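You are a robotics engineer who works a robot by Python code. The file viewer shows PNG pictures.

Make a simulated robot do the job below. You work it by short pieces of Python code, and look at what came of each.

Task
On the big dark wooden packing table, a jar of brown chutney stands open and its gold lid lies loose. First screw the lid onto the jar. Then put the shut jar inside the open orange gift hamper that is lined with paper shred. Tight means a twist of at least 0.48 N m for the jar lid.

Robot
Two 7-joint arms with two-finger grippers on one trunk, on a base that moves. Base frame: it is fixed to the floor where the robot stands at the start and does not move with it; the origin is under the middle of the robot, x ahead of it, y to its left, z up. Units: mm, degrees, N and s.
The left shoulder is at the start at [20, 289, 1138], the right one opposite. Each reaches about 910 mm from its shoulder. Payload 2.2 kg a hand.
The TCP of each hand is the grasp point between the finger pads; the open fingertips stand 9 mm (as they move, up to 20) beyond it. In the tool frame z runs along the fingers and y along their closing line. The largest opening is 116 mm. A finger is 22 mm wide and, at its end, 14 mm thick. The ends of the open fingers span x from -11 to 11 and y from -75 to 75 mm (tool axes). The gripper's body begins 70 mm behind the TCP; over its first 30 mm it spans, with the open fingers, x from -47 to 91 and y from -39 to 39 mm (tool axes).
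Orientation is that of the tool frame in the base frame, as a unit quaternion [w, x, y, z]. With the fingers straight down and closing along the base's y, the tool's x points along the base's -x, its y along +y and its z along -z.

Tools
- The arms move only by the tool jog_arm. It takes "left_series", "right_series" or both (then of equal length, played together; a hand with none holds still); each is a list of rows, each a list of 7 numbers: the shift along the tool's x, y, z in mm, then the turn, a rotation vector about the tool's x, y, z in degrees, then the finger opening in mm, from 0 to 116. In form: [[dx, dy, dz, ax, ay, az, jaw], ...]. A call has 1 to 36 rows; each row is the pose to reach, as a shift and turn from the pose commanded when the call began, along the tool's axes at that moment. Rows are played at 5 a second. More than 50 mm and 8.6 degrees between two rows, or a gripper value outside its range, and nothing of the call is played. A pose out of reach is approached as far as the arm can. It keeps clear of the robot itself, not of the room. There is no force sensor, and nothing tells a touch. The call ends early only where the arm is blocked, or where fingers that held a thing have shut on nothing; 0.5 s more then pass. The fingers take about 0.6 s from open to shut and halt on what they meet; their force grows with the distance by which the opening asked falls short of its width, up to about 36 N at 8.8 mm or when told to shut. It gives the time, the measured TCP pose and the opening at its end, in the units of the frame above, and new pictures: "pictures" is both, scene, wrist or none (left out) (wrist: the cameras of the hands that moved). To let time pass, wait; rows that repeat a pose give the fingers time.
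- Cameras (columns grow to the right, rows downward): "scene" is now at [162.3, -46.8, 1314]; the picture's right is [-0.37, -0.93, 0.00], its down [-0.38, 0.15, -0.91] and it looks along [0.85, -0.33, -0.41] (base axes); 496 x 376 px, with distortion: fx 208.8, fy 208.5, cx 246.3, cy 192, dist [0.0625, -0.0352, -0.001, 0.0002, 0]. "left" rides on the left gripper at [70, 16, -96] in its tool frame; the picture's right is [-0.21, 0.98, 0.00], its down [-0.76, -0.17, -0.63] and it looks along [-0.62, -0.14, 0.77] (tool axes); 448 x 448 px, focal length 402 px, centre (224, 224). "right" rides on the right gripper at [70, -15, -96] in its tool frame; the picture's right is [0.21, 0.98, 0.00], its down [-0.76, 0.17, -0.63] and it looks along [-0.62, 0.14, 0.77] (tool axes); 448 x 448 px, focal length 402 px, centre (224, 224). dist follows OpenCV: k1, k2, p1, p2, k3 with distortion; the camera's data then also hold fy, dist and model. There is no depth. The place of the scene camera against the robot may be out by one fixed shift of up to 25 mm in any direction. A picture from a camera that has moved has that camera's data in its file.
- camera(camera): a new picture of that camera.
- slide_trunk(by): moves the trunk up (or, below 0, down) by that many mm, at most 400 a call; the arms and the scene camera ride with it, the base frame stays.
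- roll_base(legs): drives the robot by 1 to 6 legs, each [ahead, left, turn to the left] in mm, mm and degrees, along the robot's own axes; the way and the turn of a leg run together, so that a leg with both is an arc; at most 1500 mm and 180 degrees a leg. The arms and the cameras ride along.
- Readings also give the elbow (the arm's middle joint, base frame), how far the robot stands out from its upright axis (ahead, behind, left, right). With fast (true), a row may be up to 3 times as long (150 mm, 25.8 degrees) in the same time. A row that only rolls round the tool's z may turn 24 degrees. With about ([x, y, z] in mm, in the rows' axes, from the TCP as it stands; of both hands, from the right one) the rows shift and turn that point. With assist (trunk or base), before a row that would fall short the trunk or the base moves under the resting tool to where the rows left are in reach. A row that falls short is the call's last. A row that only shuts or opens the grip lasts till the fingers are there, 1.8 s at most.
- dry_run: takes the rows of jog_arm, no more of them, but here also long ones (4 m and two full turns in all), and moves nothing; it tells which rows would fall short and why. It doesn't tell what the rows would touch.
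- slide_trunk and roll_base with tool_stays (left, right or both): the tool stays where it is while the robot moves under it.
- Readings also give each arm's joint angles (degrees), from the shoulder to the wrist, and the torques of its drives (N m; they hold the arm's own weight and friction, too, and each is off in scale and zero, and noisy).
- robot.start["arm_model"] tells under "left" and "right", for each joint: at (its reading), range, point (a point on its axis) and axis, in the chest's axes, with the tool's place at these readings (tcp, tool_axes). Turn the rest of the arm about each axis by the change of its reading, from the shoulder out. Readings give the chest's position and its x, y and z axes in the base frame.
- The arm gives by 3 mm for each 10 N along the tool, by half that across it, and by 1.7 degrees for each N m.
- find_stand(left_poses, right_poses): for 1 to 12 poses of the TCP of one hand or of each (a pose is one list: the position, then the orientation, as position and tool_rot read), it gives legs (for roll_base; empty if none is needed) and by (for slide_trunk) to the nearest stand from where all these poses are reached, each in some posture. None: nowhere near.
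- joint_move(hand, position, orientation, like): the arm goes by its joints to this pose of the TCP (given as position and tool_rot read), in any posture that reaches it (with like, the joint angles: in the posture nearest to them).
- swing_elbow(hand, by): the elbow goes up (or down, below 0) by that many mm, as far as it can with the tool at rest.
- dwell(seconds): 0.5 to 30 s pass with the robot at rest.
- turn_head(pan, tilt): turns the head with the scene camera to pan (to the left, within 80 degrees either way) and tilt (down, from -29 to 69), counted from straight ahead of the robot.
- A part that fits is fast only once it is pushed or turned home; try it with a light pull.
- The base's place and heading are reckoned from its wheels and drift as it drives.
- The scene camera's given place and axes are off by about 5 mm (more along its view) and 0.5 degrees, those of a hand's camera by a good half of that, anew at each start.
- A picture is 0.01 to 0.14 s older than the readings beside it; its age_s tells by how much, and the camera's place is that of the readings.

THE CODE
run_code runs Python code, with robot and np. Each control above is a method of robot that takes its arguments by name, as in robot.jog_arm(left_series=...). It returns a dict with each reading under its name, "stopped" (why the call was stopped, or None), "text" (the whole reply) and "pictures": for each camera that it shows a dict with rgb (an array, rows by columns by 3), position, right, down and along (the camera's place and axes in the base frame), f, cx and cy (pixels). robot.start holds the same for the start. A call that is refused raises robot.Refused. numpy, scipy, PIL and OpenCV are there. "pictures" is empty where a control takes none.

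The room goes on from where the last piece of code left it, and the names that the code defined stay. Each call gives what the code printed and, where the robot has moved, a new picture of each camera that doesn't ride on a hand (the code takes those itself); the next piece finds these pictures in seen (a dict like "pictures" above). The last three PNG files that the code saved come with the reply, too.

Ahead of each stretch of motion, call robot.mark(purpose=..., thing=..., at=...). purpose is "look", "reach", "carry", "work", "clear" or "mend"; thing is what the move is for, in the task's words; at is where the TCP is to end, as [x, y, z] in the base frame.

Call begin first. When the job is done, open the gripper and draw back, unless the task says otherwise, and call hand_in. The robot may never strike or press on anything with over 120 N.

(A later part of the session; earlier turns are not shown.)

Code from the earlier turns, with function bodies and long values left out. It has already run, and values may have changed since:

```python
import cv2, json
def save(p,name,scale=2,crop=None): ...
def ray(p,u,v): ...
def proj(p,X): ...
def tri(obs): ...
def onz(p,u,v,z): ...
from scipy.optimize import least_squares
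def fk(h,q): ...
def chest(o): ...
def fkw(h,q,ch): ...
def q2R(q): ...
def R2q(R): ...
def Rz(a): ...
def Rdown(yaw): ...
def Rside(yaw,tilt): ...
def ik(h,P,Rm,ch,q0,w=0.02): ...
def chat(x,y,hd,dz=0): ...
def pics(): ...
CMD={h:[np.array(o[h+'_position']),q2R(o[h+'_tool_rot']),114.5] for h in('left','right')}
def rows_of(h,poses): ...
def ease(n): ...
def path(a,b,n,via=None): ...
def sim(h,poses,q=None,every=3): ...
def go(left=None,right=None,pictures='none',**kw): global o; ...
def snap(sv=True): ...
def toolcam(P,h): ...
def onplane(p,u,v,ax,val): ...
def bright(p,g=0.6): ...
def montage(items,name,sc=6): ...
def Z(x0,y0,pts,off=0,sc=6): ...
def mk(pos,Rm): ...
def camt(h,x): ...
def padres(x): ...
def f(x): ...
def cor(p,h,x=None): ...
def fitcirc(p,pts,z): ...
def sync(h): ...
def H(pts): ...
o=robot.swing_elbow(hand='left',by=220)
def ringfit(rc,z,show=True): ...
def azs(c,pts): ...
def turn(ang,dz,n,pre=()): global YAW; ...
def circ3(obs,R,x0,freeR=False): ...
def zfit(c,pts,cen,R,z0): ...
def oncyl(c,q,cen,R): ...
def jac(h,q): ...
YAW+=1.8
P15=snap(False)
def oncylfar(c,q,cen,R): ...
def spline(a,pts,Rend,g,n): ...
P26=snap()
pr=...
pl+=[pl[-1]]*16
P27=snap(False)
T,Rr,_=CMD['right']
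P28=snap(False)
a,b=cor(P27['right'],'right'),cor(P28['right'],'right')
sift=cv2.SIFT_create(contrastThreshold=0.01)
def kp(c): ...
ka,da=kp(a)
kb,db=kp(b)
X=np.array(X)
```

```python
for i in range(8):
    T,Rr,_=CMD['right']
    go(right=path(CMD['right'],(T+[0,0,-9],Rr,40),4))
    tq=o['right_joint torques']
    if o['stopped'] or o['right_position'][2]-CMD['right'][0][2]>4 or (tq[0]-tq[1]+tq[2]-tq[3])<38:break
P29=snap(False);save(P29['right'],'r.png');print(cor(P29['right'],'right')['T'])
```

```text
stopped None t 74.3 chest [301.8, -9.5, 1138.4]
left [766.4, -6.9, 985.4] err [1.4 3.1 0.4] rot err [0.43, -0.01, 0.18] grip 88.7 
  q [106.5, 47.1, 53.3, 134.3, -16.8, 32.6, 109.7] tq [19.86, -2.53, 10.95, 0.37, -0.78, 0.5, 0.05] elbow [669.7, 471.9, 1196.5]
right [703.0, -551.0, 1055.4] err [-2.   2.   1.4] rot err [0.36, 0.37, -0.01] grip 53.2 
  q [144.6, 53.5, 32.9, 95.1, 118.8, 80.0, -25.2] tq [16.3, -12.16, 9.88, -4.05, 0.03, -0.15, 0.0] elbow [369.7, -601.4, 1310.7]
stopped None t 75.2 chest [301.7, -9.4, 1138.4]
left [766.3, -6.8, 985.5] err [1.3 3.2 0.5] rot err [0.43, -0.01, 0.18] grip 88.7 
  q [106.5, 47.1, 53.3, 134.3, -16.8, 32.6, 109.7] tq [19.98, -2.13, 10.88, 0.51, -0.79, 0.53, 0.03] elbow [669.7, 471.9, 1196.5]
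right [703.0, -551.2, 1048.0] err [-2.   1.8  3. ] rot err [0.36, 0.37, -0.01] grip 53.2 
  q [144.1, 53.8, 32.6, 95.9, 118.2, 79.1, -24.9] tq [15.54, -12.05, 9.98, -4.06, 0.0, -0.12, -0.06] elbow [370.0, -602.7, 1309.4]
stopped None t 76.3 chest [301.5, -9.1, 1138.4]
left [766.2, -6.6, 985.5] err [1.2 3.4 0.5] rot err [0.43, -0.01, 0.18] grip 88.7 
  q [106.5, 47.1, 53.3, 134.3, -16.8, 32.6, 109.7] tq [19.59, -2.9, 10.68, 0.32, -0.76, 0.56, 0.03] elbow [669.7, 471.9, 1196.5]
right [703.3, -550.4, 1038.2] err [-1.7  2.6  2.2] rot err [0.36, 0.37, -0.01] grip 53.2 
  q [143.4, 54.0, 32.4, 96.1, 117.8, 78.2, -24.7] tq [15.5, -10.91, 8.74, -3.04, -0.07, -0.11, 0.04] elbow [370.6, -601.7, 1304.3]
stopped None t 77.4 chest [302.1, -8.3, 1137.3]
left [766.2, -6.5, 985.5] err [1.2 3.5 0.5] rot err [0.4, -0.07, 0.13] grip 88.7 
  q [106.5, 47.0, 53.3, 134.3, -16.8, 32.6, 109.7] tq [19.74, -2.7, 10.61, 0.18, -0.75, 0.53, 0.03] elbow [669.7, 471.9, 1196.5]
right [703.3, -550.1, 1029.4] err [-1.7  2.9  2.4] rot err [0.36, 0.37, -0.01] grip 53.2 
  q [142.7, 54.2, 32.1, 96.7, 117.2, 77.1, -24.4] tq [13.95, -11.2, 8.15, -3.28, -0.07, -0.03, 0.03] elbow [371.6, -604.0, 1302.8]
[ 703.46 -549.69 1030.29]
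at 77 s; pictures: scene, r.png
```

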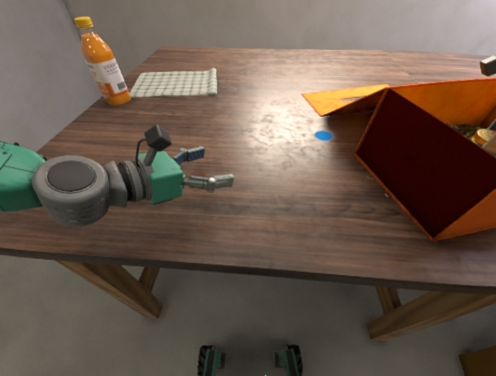

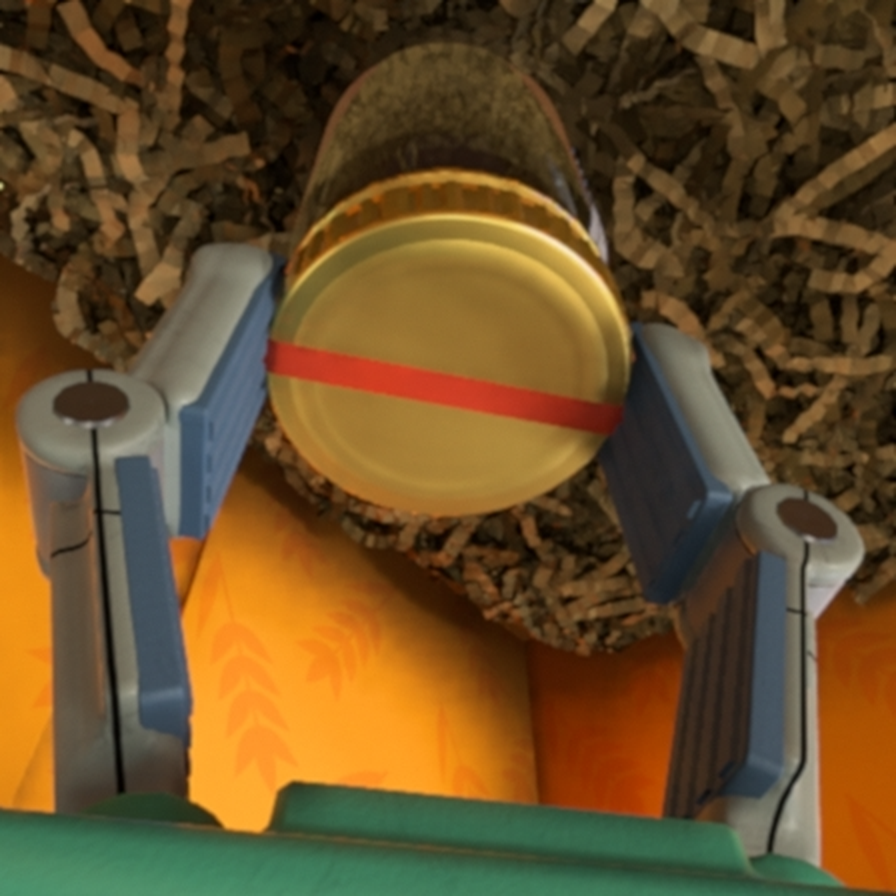

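```python
Jz=jac('right',o['right_joint angles'])[:,2];print(Jz)
free=np.mean([[15.8,-12.07,9.78,-3.9,0,0,0],[16.3,-12.16,9.88,-4.05,0,0,0]],0)
print('support N',-(np.array(o['right_joint torques'])-free)@Jz/(Jz@Jz))
Jz=jac('right',P26['o']['right_joint angles'])[:,2]
print('jar weight N',(np.array(P26['o']['right_joint torques'])-np.array(P15['o']['right_joint torques']))@Jz/(Jz@Jz))
montage([(bright(P28['right']),(100,0,350,160)),(bright(P29['right']),(100,0,350,160))],'a.png',3)
```

```text
[ 0.47 -0.14  0.32 -0.16 -0.   -0.   -0.  ]
support N 4.784658201002522
jar weight N 3.2888726078389383
at 77 s; pictures: a.png
```

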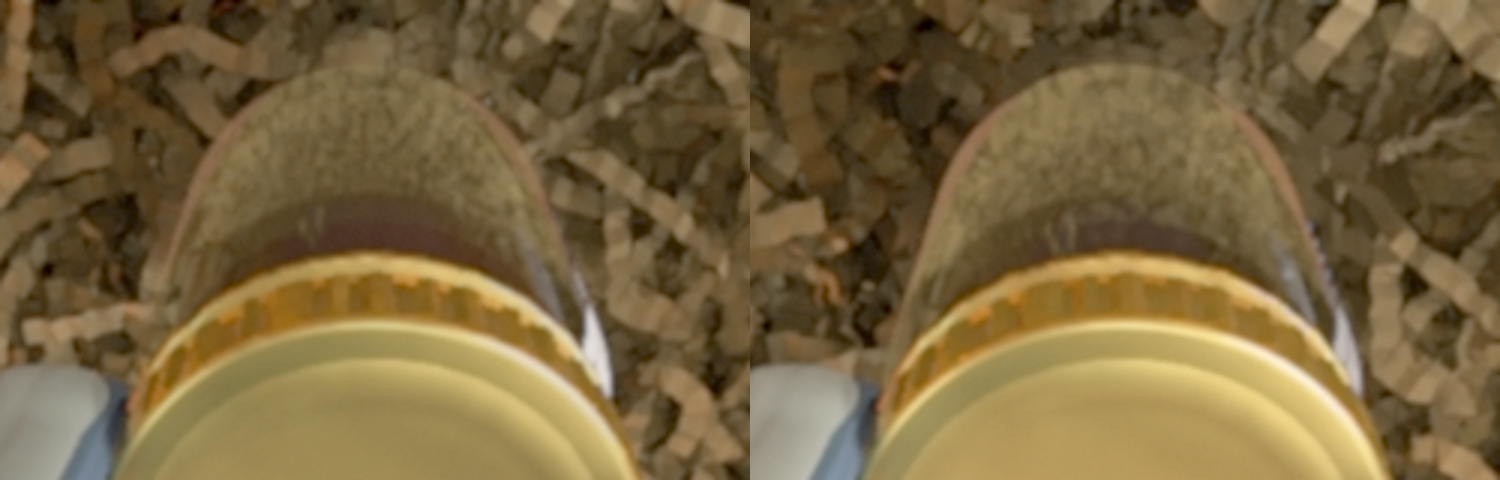

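```python
T,Rr,_=CMD['right']
robot.mark(purpose="clear",thing="shut jar in the orange gift hamper",at=[730,-525,1170])
go(right=[(T,Rr,60),(T,Rr,78)])
P30=snap(False);save(P30['right'],'r.png')
```

```text
stopped None t 78.8 chest [302.1, -8.5, 1137.3]
left [766.1, -6.7, 985.6] err [1.1 3.3 0.6] rot err [0.4, -0.07, 0.13] grip 88.7 
  q [106.5, 47.0, 53.3, 134.3, -16.7, 32.6, 109.7] tq [19.55, -1.32, 10.88, 0.74, -0.78, 0.5, 0.04] elbow [669.7, 471.9, 1196.5]
right [703.0, -550.5, 1028.5] err [-2.   2.5  1.5] rot err [0.46, 0.41, -0.01] grip 76.0 
  q [142.5, 54.3, 32.0, 96.7, 117.2, 77.0, -24.4] tq [14.85, -11.22, 8.8, -3.15, 0.02, -0.05, -0.01] elbow [375.0, -601.9, 1302.1]
at 79 s; pictures: scene, r.png
```

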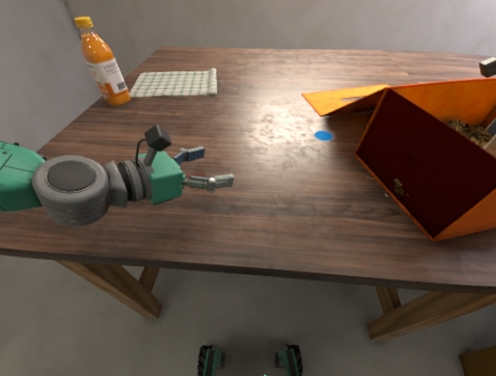

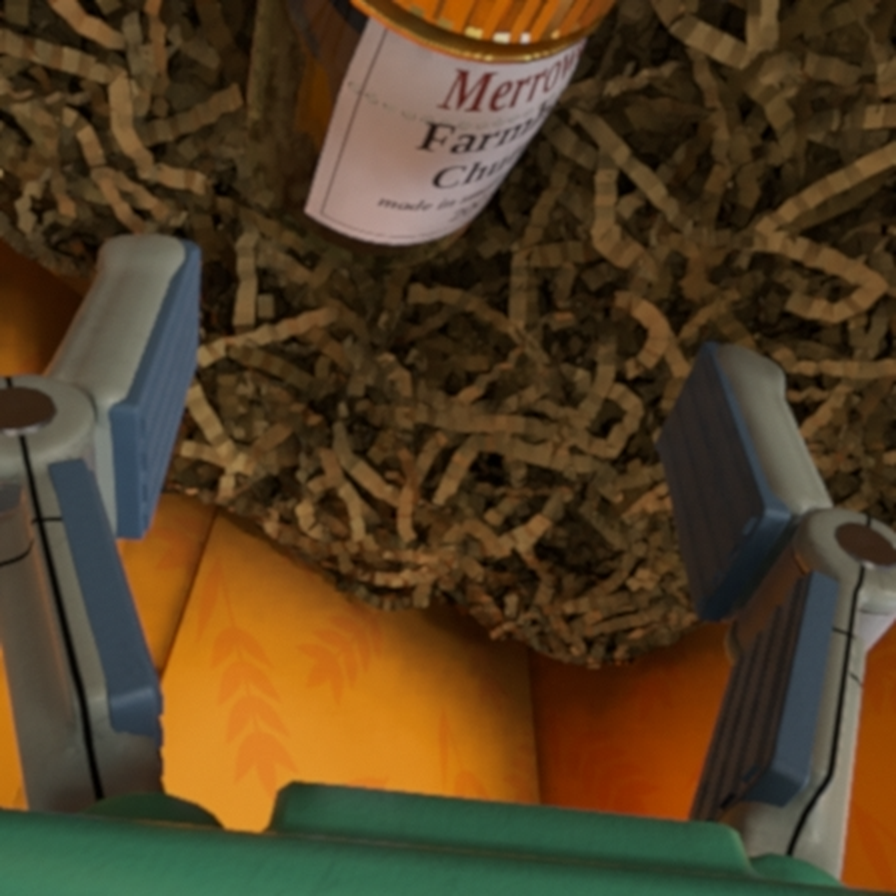

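```python
save(P30['scene'],'a.png',6,(346,50,496,250))
go(right=path(CMD['right'],(np.array([765,-505,1150.]),Rr,90),10,[[708,-550,1110]]))
P31=snap(False);save(bright(P31['right'],.8),'r.png');save(P31['scene'],'scene.png',6,(346,50,496,250))
```

```text
stopped None t 82.0 chest [302.5, -8.0, 1137.3]
left [766.3, -6.3, 985.5] err [1.3 3.7 0.5] rot err [0.38, -0.06, -0.0] grip 88.7 
  q [106.5, 47.0, 53.3, 134.3, -16.7, 32.6, 109.7] tq [19.73, -1.68, 10.88, 0.56, -0.76, 0.5, 0.05] elbow [669.7, 471.9, 1196.5]
right [763.9, -502.5, 1151.6] err [-1.1  2.5  1.6] rot err [0.21, 0.44, -0.01] grip 88.7 
  q [141.5, 39.8, 40.6, 78.9, 128.4, 88.5, -27.2] tq [16.82, -7.89, 7.65, -4.54, 0.01, -0.08, -0.01] elbow [427.6, -546.0, 1353.2]
at 82 s; pictures: scene, a.png, r.png, scene.png
```

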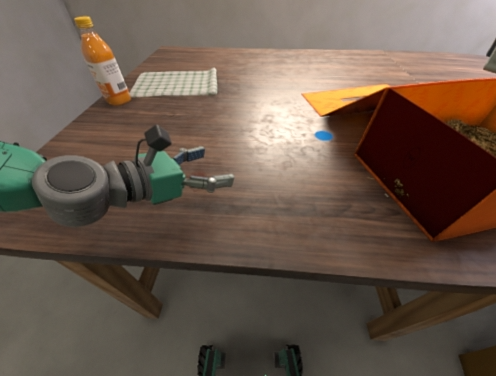

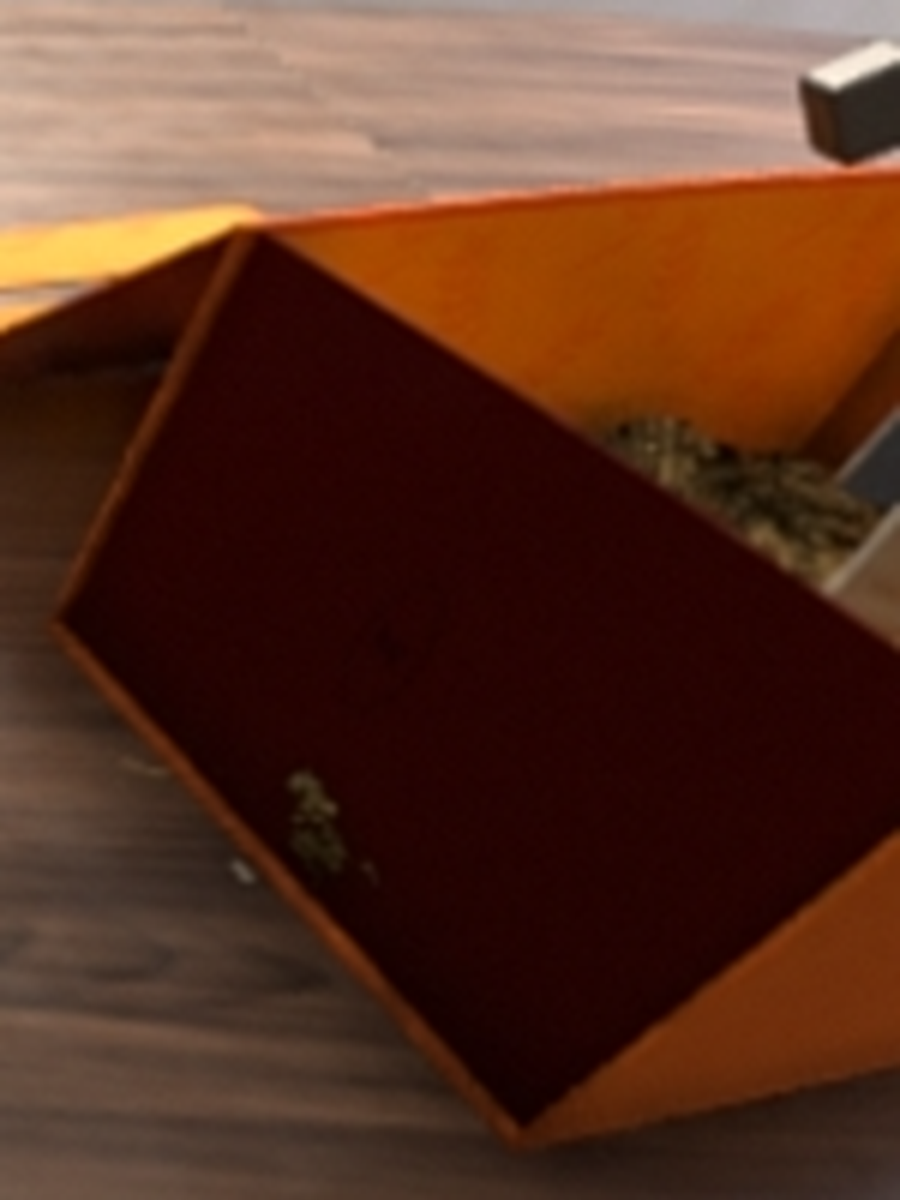

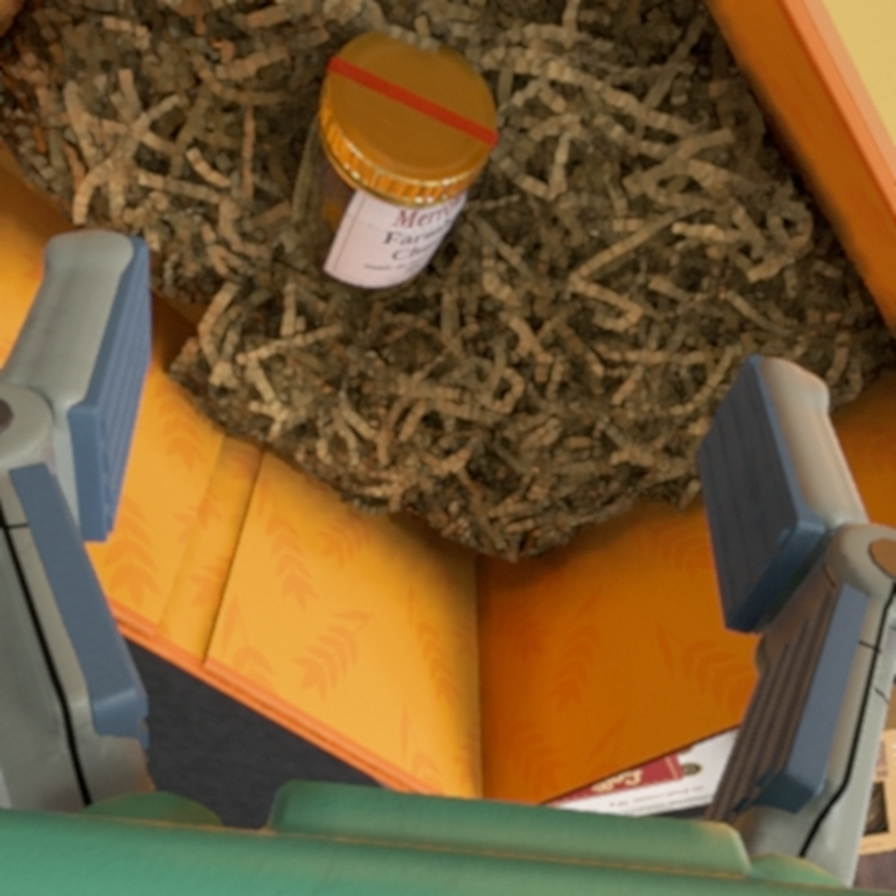

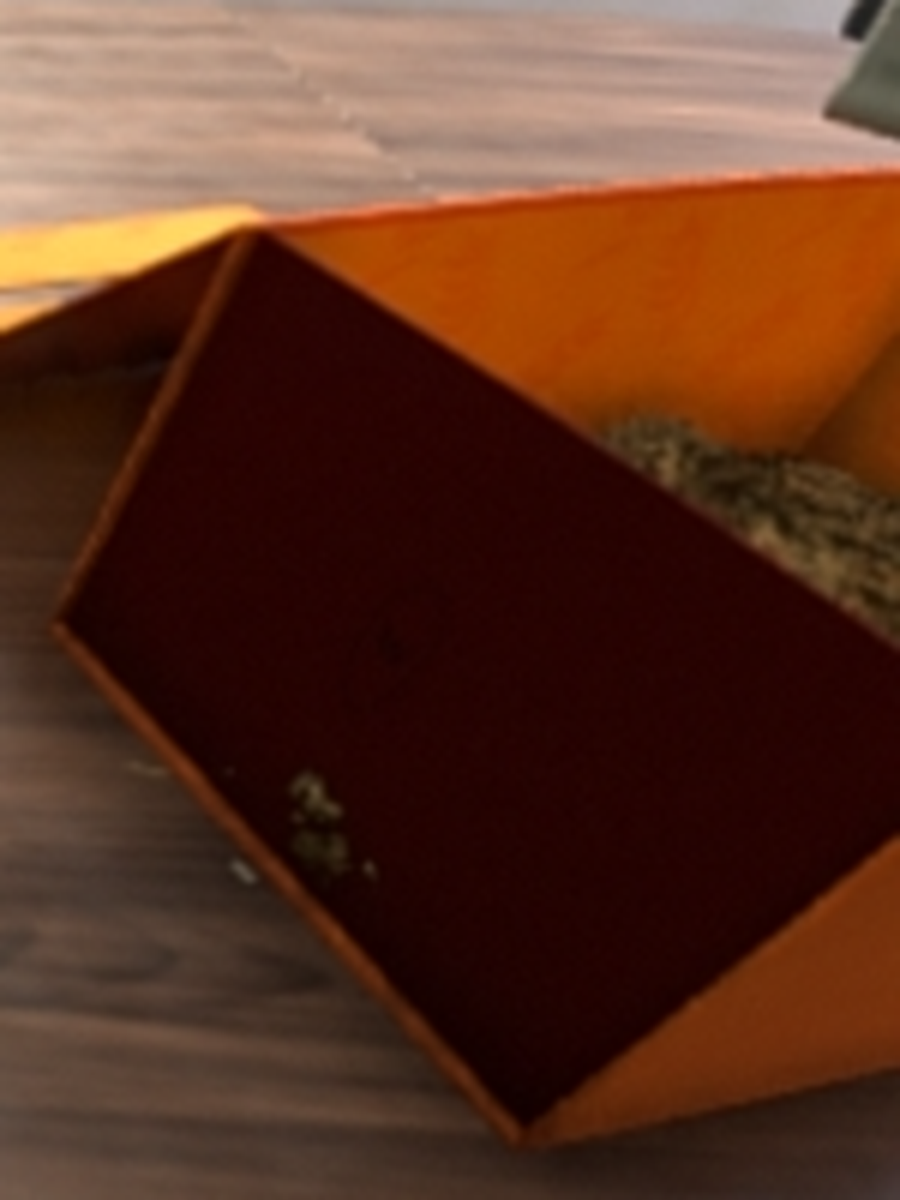

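```python
import time
c=cor(P31['right'],'right')
pts=H([(321,100),(332,60),(358,38),(390,34),(440,48),(478,78),(496,115),(492,150),(465,176),(420,181),(375,168),(338,138)])
def f(x):
    n=np.array([x[3],x[4],1.]);n/=np.linalg.norm(n);res=[]
    for q in pts:
        o_,d=ray(c,*q);X=o_+d*((x[:3]-o_)@n)/(d@n);res.append(np.linalg.norm(X-x[:3])-28.3)
    return res
x=least_squares(f,[760,-500,1000,1,.5]).x;n=np.array([x[3],x[4],1.]);n/=np.linalg.norm(n)
print('lid centre',x[:3],'tilt',np.degrees(np.arccos(n[2])),'base',x[:3]-91*n)
e1=np.cross([0,0,1],n);e1/=np.linalg.norm(e1);Rj=np.stack([e1,np.cross(n,e1),n],1)
cj=mk(Rj.T@(c['position']-x[:3]),Rj.T@np.stack([c['right'],c['down'],c['along']],1))
sd=onz(cj,331/2,65/2,0.5)-onz(cj,495/2,139/2,0.5)
print('stripe az',np.degrees(np.arctan2(sd[1],sd[0])),'label edge',[oncyl(cj,q,np.zeros(2),30) for q in H([(340,222),(325,268)])])
time.sleep(2)
c2=robot.camera(camera='right')['pictures']['right']
g=lambda p:cv2.cvtColor(np.asarray(p['rgb']).astype(np.uint8),cv2.COLOR_RGB2GRAY)[10:150,140:260].astype(np.float32)
print('shift px',cv2.phaseCorrelate(g(c),g(c2)))
save(bright(c2,.8),'r.png',6,(120,0,290,170))
```

```text
lid centre [ 752.81 -498.39  986.66] tilt 61.47033763854238 base [ 685.12 -540.93  943.2 ]
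stripe az -6.259331117593594 label edge [(np.float64(66.8), np.float64(-30.2)), (np.float64(65.2), np.float64(-59.2))]
shift px ((0.03071643733198215, -0.018808050505441543), 0.9957094106409284)
at 82 s; pictures: r.png
```

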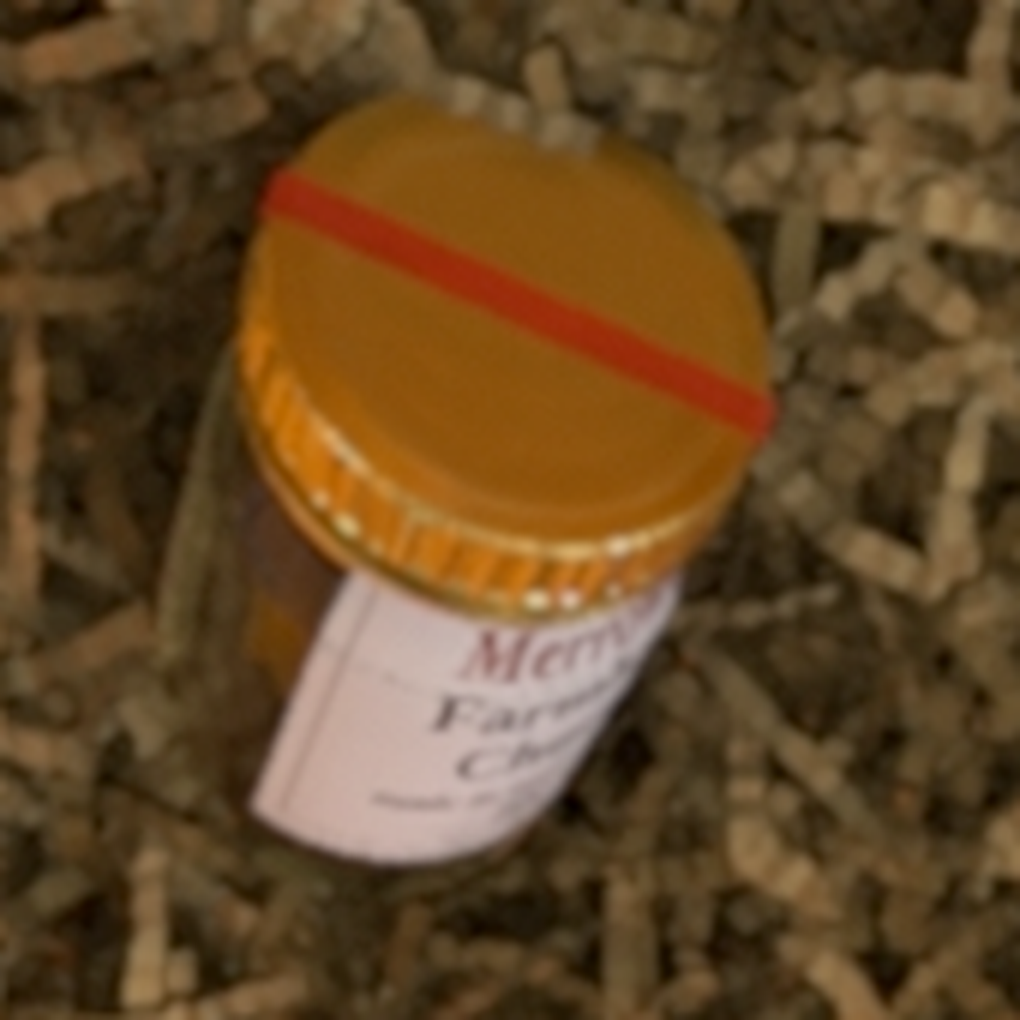

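Request:
hand_in()

```text
Handed in.
```

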